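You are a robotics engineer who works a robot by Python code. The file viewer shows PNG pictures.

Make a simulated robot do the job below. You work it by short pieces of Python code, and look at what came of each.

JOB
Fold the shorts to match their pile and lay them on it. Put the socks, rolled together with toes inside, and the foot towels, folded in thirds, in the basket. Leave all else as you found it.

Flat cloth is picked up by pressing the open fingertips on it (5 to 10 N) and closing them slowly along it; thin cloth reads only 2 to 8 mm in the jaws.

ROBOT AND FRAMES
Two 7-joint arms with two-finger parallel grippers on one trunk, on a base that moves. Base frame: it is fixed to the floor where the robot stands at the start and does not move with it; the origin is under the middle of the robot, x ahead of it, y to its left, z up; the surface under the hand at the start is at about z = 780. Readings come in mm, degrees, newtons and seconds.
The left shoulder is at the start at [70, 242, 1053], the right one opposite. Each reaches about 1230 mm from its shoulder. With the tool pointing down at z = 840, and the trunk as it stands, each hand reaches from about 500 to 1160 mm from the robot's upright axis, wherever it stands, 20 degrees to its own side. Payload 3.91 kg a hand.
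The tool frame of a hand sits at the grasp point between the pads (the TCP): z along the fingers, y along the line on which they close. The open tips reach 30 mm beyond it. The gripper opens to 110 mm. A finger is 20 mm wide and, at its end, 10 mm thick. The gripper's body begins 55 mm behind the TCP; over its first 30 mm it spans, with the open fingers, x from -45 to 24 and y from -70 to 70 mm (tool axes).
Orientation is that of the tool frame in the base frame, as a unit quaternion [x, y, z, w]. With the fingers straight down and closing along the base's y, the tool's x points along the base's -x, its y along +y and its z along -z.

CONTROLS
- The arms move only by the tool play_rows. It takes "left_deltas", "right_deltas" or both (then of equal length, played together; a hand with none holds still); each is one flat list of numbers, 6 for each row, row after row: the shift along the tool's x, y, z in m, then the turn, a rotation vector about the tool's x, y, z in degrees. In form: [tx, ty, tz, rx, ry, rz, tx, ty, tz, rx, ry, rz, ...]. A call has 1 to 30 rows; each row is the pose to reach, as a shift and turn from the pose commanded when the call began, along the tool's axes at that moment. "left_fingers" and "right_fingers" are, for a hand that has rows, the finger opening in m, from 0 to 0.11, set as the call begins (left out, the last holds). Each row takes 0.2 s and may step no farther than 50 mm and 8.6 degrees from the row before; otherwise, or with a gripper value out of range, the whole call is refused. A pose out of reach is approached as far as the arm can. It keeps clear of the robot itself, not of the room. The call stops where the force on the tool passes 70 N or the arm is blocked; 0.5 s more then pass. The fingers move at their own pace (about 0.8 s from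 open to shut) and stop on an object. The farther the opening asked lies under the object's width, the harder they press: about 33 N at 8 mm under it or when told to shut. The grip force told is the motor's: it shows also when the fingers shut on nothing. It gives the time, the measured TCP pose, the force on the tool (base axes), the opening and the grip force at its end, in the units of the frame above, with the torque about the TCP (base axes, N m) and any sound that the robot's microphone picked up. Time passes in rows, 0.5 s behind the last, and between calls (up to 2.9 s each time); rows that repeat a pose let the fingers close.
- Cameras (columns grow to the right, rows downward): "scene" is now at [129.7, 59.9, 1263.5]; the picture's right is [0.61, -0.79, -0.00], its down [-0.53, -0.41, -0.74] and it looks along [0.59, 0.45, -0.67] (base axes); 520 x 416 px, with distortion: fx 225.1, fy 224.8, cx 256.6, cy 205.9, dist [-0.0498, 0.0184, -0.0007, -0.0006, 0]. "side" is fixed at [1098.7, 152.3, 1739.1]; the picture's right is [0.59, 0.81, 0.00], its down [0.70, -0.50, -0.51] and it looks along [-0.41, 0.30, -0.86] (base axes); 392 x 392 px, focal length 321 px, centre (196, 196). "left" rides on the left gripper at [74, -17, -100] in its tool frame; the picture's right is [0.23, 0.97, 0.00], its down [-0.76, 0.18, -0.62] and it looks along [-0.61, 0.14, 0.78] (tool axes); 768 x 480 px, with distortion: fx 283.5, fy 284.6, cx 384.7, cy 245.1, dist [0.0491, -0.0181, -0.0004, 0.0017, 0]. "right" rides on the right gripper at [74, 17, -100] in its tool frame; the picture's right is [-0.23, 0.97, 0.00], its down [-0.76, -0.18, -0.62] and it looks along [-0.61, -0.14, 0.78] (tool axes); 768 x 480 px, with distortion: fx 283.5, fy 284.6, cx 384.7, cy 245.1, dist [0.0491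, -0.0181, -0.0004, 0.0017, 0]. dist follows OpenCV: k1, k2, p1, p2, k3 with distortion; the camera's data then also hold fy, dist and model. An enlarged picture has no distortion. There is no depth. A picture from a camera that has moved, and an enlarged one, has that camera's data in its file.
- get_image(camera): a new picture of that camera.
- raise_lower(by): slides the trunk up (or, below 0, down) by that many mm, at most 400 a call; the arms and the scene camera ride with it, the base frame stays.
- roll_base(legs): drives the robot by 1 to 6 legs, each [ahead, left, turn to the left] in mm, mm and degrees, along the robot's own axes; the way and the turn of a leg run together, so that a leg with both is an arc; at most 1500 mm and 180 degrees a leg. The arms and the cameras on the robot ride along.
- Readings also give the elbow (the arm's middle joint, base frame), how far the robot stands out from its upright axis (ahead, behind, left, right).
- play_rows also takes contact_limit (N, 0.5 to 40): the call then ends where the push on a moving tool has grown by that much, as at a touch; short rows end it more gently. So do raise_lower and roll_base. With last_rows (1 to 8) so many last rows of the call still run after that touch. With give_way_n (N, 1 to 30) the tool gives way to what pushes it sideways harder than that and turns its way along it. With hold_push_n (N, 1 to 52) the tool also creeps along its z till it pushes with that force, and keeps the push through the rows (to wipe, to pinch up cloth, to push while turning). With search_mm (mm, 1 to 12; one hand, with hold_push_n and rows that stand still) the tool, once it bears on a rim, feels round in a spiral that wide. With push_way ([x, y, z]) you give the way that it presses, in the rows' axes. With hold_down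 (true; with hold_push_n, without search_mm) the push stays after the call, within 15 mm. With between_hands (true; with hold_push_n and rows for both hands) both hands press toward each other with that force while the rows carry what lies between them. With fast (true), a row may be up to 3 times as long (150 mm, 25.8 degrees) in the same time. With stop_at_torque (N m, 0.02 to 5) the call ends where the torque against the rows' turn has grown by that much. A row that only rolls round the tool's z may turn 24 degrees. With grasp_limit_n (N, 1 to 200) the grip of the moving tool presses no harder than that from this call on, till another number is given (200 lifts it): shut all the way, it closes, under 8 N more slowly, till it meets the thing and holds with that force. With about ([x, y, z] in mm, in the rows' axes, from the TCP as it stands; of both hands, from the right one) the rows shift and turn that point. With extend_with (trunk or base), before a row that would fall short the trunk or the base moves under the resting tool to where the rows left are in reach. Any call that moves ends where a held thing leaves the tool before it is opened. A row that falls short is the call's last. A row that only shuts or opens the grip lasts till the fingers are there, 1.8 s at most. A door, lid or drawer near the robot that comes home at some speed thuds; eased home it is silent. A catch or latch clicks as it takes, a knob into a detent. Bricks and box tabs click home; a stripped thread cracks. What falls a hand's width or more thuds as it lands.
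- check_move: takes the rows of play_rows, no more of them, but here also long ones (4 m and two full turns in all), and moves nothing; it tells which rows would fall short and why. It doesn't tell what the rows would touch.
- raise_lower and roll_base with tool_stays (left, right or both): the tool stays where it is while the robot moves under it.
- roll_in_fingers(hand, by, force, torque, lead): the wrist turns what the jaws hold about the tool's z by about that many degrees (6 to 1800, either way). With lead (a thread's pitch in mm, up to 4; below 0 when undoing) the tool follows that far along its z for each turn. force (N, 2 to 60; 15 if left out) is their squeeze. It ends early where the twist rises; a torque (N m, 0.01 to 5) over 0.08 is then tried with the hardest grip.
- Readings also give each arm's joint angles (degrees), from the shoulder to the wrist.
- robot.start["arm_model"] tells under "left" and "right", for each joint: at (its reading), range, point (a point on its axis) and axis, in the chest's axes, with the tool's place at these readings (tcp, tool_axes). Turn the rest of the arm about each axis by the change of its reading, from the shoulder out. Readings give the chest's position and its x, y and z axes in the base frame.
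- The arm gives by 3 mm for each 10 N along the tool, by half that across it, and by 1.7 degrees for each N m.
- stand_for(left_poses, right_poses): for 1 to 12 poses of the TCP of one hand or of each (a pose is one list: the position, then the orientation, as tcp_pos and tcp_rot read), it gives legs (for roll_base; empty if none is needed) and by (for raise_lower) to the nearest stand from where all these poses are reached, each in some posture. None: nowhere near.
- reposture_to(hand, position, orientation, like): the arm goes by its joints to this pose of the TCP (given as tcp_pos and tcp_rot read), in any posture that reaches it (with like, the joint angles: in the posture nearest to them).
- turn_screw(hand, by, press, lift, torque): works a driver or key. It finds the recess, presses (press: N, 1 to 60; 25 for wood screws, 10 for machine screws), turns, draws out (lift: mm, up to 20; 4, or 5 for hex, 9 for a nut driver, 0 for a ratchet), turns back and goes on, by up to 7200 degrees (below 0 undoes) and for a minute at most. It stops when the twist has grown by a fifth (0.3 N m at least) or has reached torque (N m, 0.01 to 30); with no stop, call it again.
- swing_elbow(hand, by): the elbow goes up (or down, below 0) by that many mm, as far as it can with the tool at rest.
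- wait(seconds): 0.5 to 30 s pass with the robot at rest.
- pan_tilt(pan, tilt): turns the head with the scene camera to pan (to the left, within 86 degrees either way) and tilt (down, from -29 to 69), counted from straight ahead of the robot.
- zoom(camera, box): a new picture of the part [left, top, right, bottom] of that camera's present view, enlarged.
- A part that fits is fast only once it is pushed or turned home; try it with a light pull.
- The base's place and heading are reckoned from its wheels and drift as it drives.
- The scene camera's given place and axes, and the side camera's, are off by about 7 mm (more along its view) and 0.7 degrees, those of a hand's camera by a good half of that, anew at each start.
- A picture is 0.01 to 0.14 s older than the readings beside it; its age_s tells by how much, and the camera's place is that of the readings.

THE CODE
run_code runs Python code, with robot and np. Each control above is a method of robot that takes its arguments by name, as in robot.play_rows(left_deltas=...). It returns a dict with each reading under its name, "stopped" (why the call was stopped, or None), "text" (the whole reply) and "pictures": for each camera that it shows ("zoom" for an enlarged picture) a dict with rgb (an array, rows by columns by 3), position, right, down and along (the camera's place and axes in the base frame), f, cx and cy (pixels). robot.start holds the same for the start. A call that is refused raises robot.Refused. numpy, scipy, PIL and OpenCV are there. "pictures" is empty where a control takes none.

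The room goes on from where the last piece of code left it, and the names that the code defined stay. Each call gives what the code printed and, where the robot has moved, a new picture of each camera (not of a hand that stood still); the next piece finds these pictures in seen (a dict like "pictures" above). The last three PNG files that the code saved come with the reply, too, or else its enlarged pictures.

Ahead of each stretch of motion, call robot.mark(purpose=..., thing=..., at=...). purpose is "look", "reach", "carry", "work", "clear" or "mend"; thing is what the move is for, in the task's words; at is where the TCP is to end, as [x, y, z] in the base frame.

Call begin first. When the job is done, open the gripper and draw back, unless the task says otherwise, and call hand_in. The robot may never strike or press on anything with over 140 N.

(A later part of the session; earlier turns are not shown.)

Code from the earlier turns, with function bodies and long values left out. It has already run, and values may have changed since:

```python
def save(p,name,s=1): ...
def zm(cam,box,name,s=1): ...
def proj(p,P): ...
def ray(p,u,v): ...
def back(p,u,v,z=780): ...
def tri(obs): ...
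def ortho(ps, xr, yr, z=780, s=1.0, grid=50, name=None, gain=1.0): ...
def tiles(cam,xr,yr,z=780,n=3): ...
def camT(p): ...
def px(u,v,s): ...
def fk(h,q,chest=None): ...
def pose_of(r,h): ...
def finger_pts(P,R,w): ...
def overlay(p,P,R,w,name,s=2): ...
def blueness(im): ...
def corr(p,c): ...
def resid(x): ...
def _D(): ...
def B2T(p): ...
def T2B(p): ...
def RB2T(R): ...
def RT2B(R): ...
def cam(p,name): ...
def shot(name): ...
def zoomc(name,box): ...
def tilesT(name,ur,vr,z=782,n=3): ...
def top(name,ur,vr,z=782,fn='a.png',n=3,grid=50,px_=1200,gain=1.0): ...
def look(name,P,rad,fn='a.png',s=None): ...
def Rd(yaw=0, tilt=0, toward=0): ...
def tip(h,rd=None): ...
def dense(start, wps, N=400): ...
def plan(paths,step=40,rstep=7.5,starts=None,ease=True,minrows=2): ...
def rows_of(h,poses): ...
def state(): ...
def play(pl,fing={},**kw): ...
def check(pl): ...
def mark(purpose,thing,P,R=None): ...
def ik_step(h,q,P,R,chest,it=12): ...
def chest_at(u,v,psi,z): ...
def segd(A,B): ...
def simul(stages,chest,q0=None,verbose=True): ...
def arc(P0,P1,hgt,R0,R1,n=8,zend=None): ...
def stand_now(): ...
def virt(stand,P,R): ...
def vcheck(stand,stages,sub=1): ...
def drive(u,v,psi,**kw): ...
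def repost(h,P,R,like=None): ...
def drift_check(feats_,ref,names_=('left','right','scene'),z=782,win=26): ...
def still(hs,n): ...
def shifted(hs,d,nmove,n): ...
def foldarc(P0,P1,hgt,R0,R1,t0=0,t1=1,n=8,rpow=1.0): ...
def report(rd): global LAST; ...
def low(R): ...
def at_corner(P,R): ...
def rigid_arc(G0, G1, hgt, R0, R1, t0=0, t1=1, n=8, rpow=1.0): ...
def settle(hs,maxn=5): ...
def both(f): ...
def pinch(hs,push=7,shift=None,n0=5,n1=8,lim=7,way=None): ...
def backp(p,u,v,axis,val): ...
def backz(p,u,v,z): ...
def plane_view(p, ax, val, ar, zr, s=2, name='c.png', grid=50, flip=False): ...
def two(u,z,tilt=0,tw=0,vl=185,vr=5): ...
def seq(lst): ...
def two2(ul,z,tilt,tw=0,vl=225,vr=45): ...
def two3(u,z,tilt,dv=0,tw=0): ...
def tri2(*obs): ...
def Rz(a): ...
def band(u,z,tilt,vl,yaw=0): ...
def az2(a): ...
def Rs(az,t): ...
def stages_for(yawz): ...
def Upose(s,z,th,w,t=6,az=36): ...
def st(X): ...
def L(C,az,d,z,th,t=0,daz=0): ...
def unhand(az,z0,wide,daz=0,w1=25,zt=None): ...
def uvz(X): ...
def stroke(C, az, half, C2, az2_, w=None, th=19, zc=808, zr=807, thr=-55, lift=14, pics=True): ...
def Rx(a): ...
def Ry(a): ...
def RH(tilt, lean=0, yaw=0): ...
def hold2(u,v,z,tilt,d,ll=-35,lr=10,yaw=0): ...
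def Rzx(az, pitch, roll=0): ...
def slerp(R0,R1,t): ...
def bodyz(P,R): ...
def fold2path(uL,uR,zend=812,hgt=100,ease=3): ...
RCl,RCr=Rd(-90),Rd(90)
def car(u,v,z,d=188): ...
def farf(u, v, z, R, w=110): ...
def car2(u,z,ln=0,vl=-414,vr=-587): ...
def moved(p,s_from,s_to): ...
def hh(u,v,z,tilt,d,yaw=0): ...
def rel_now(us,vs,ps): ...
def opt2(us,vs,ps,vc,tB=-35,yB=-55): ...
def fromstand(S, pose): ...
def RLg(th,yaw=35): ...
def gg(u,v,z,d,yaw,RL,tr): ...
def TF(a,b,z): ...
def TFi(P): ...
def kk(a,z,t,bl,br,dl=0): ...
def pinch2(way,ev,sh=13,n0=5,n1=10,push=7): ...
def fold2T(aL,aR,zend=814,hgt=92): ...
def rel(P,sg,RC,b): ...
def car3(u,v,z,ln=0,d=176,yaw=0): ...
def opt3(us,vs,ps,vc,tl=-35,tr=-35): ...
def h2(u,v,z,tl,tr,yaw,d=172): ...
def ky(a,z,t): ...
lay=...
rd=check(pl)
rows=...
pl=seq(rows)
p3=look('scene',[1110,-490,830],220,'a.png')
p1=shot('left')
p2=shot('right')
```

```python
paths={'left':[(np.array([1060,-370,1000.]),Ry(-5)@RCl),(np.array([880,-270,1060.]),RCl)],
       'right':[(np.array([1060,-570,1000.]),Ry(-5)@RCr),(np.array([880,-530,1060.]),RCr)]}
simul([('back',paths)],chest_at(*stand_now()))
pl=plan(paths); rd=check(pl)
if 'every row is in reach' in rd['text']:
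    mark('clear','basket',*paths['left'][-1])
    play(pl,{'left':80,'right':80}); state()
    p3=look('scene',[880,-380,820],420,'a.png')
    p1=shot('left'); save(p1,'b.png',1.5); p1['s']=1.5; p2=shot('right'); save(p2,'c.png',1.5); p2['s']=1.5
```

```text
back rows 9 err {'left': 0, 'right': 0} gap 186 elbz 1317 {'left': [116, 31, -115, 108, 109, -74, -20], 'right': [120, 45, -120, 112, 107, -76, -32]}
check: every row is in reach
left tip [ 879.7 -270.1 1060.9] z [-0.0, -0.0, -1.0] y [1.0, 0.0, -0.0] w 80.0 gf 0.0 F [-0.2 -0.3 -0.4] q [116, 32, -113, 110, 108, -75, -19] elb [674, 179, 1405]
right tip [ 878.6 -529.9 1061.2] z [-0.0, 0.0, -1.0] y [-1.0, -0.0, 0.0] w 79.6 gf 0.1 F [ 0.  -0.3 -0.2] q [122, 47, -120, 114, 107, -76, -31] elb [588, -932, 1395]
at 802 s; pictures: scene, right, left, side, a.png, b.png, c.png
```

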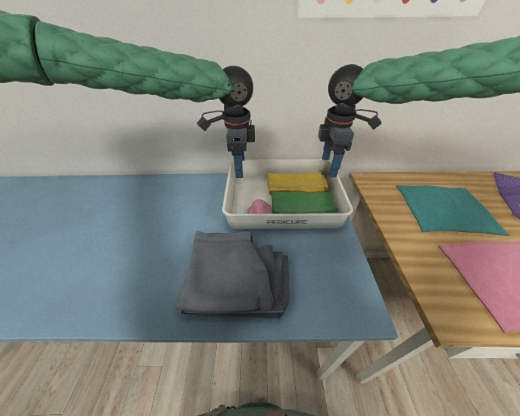

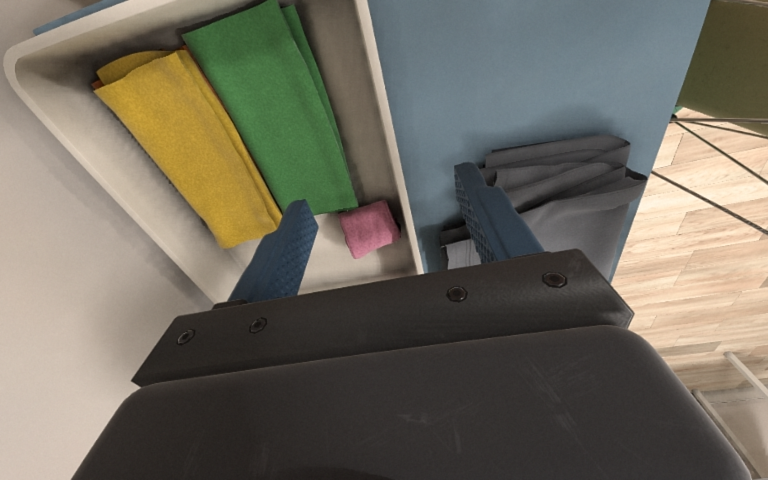

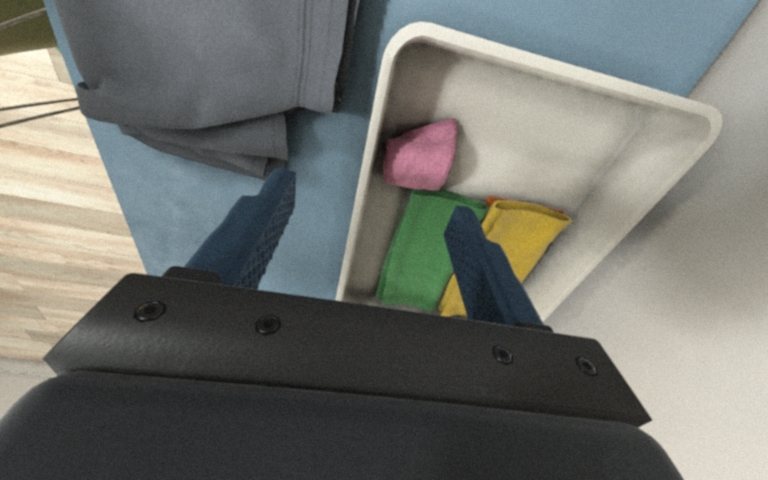

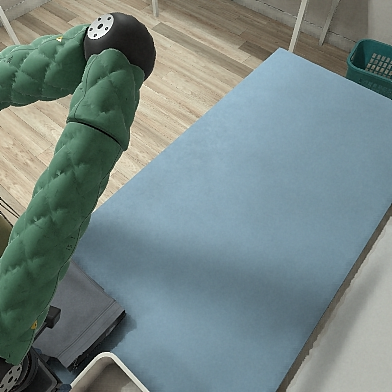

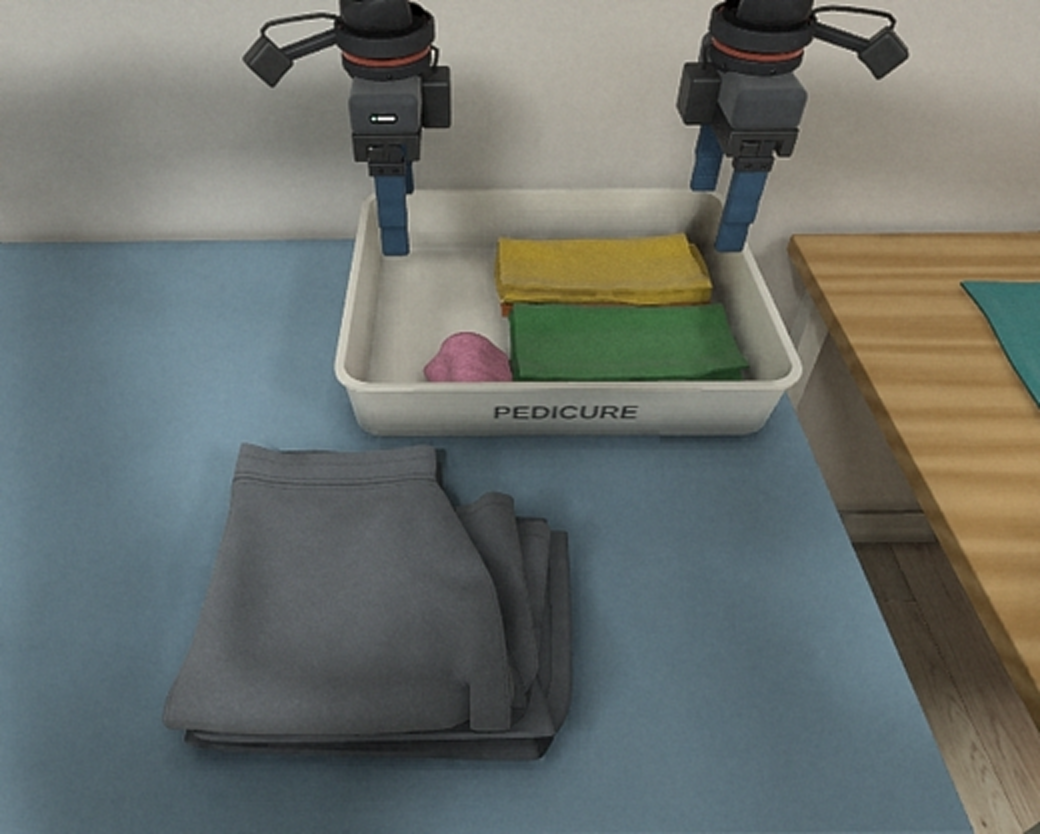

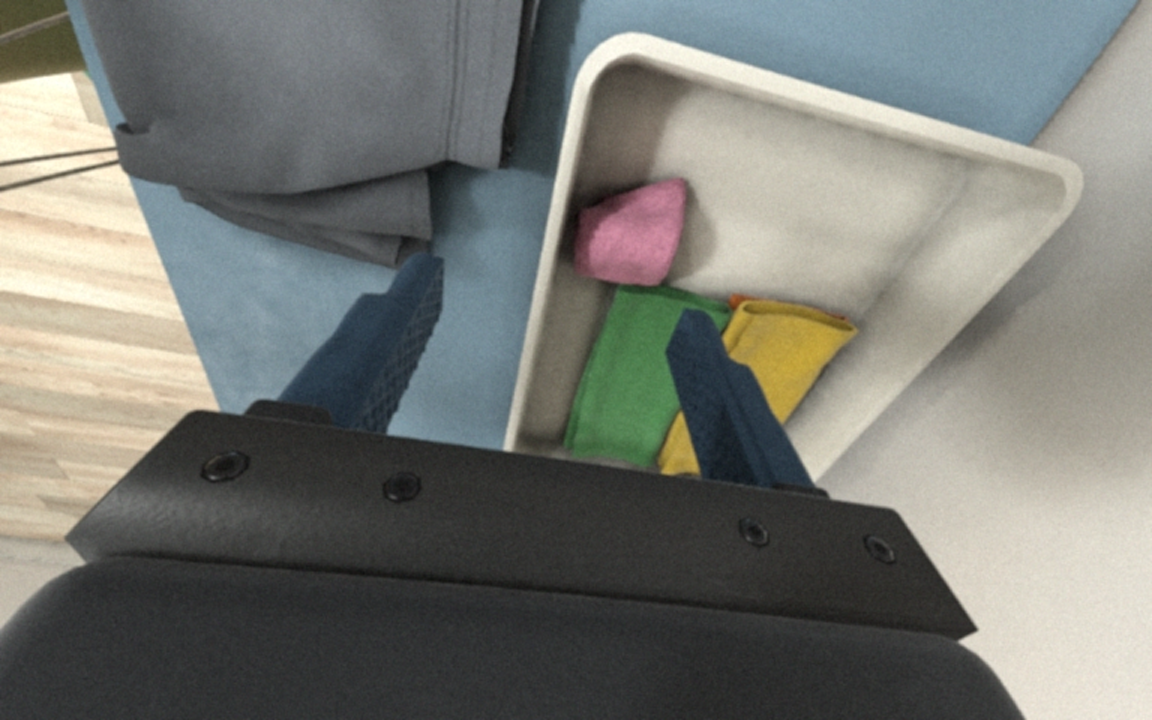

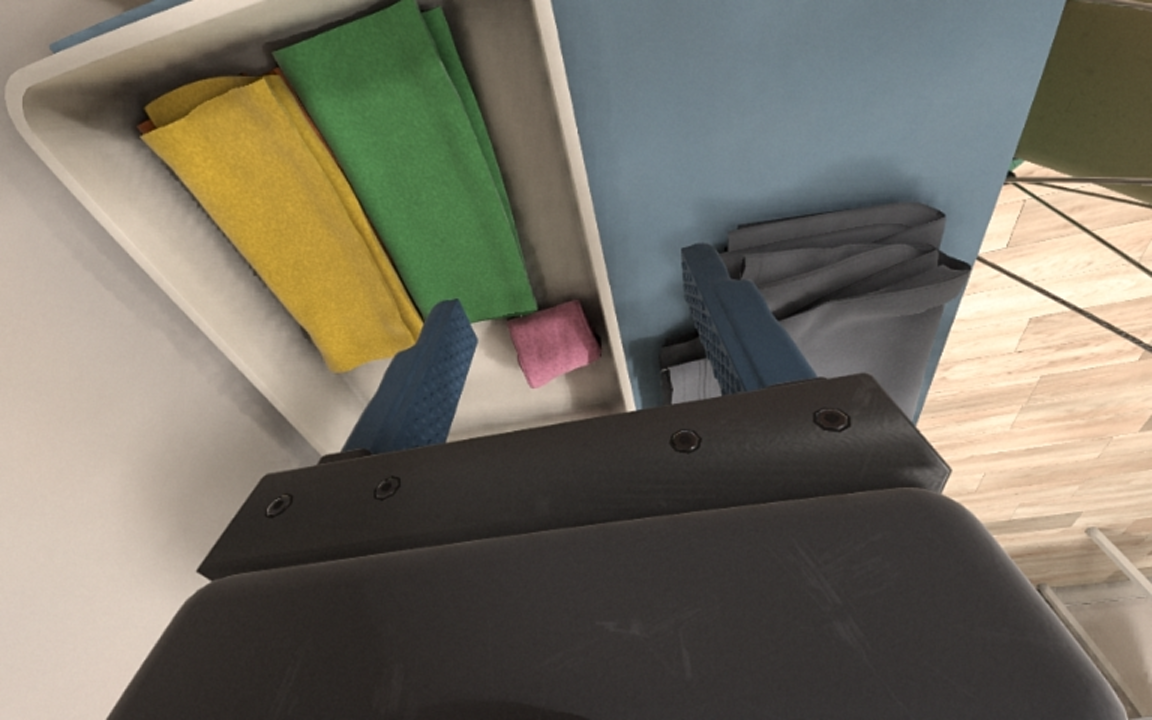

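```python
from PIL import Image
a=look('right',[945,-340,815],90,'t1.png',s=1); b=look('left',[945,-340,815],90,'t2.png',s=1)
c=look('scene',[690,-270,820],230,'t3.png',s=1); d=look('scene',[1060,-480,810],190,'t4.png',s=1)
def rs(p,h=520):
    im=Image.fromarray(p['rgb'] if isinstance(p,dict) else p); return im.resize((int(im.width*h/im.height),h),Image.LANCZOS)
def row(ims,fn):
    W=sum(i.width for i in ims); o=Image.new('RGB',(W,ims[0].height)); x=0
    for i in ims: o.paste(i,(x,0)); x+=i.width
    o.save(fn)
row([rs(a),rs(b)],'a.png'); row([rs(c,620),rs(d,620)],'b.png')
st=robot.start['pictures']
row([rs(st['scene']['rgb'],700),rs(st['side']['rgb'],700)],'c.png')
```

```text
at 802 s; pictures: a.png, b.png, c.png
```

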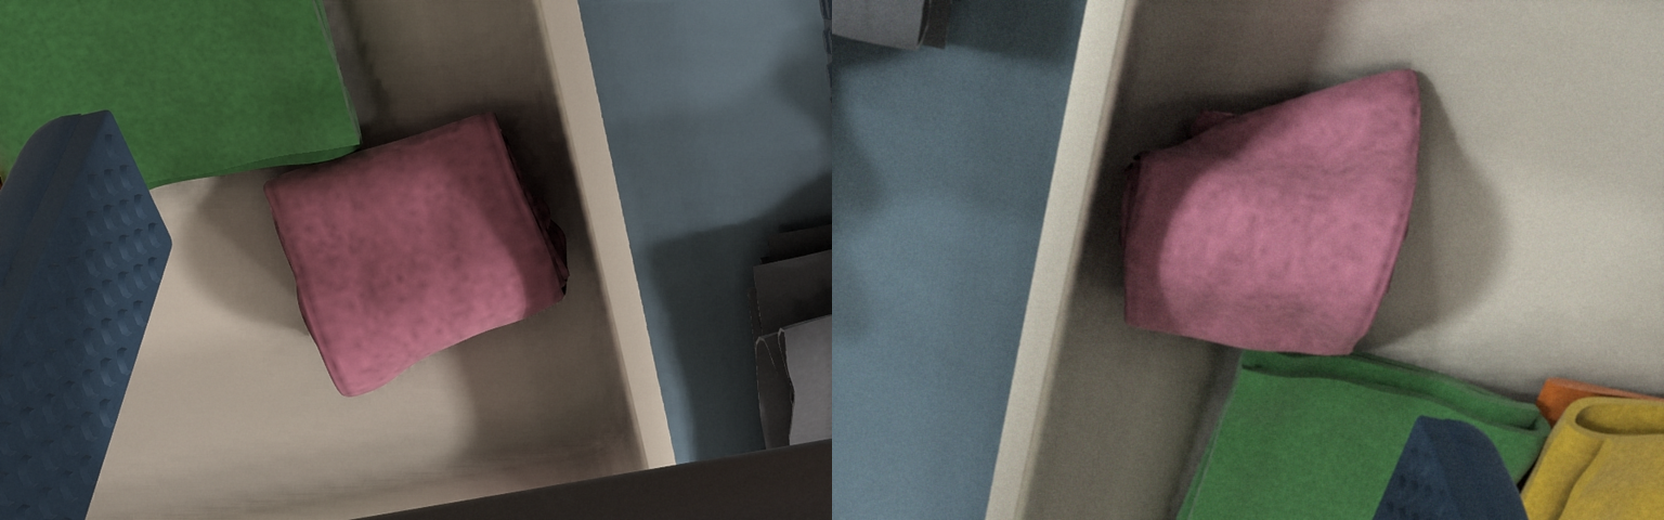

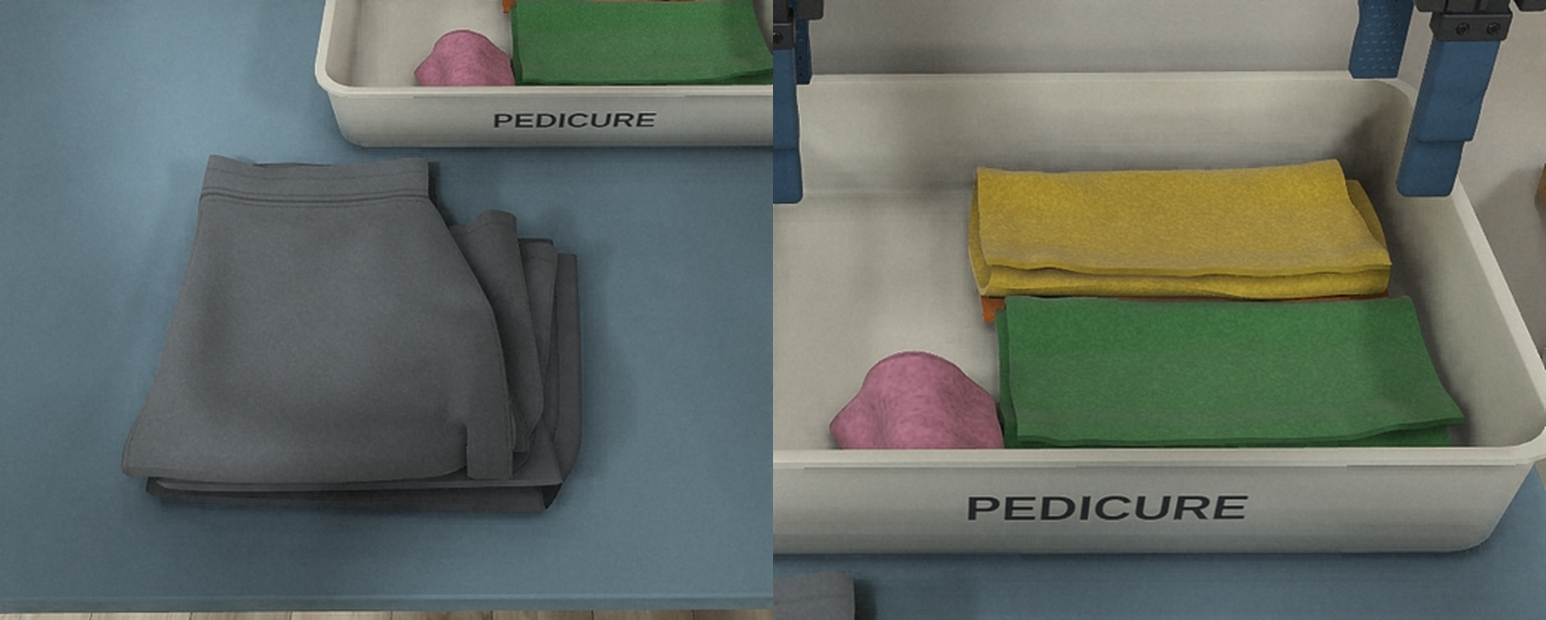

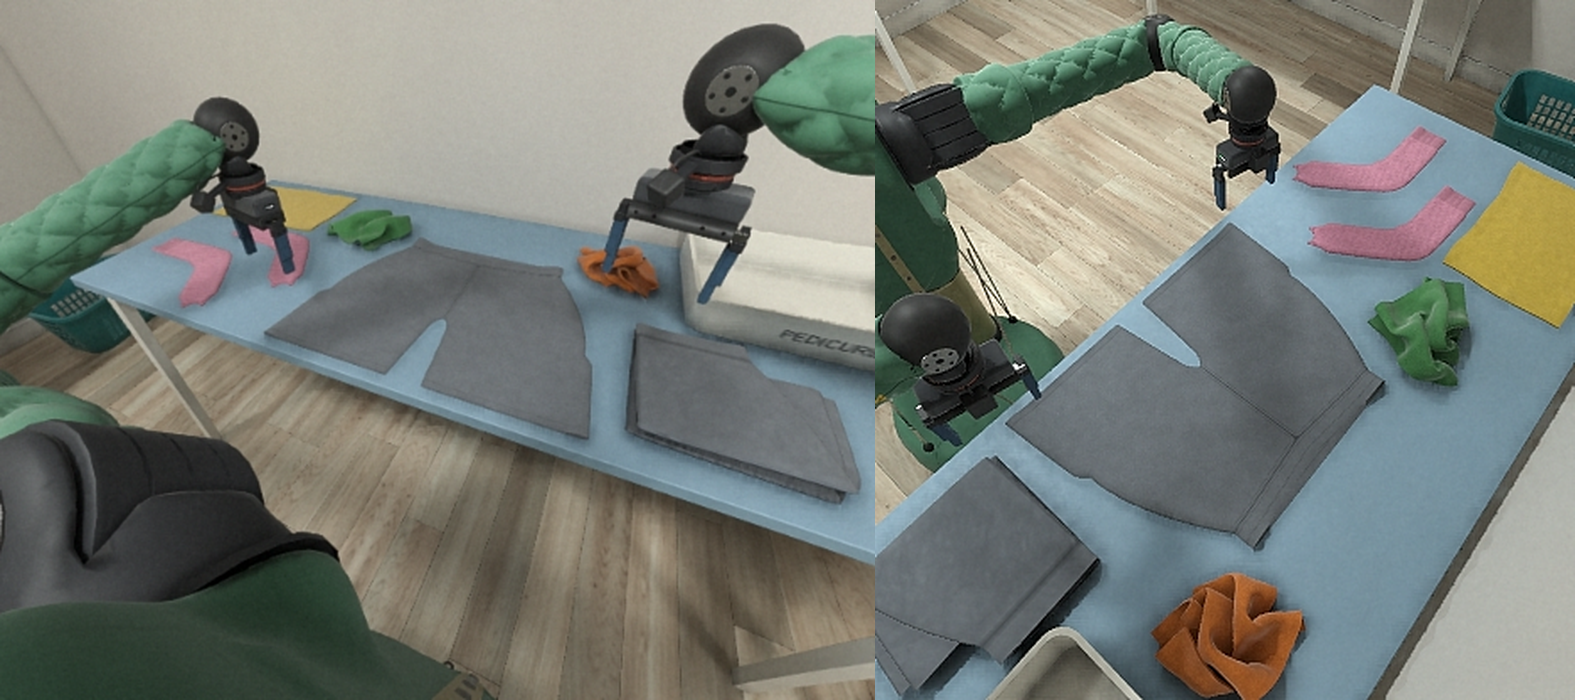

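Request:
hand_in()

```text
Handed in.
```

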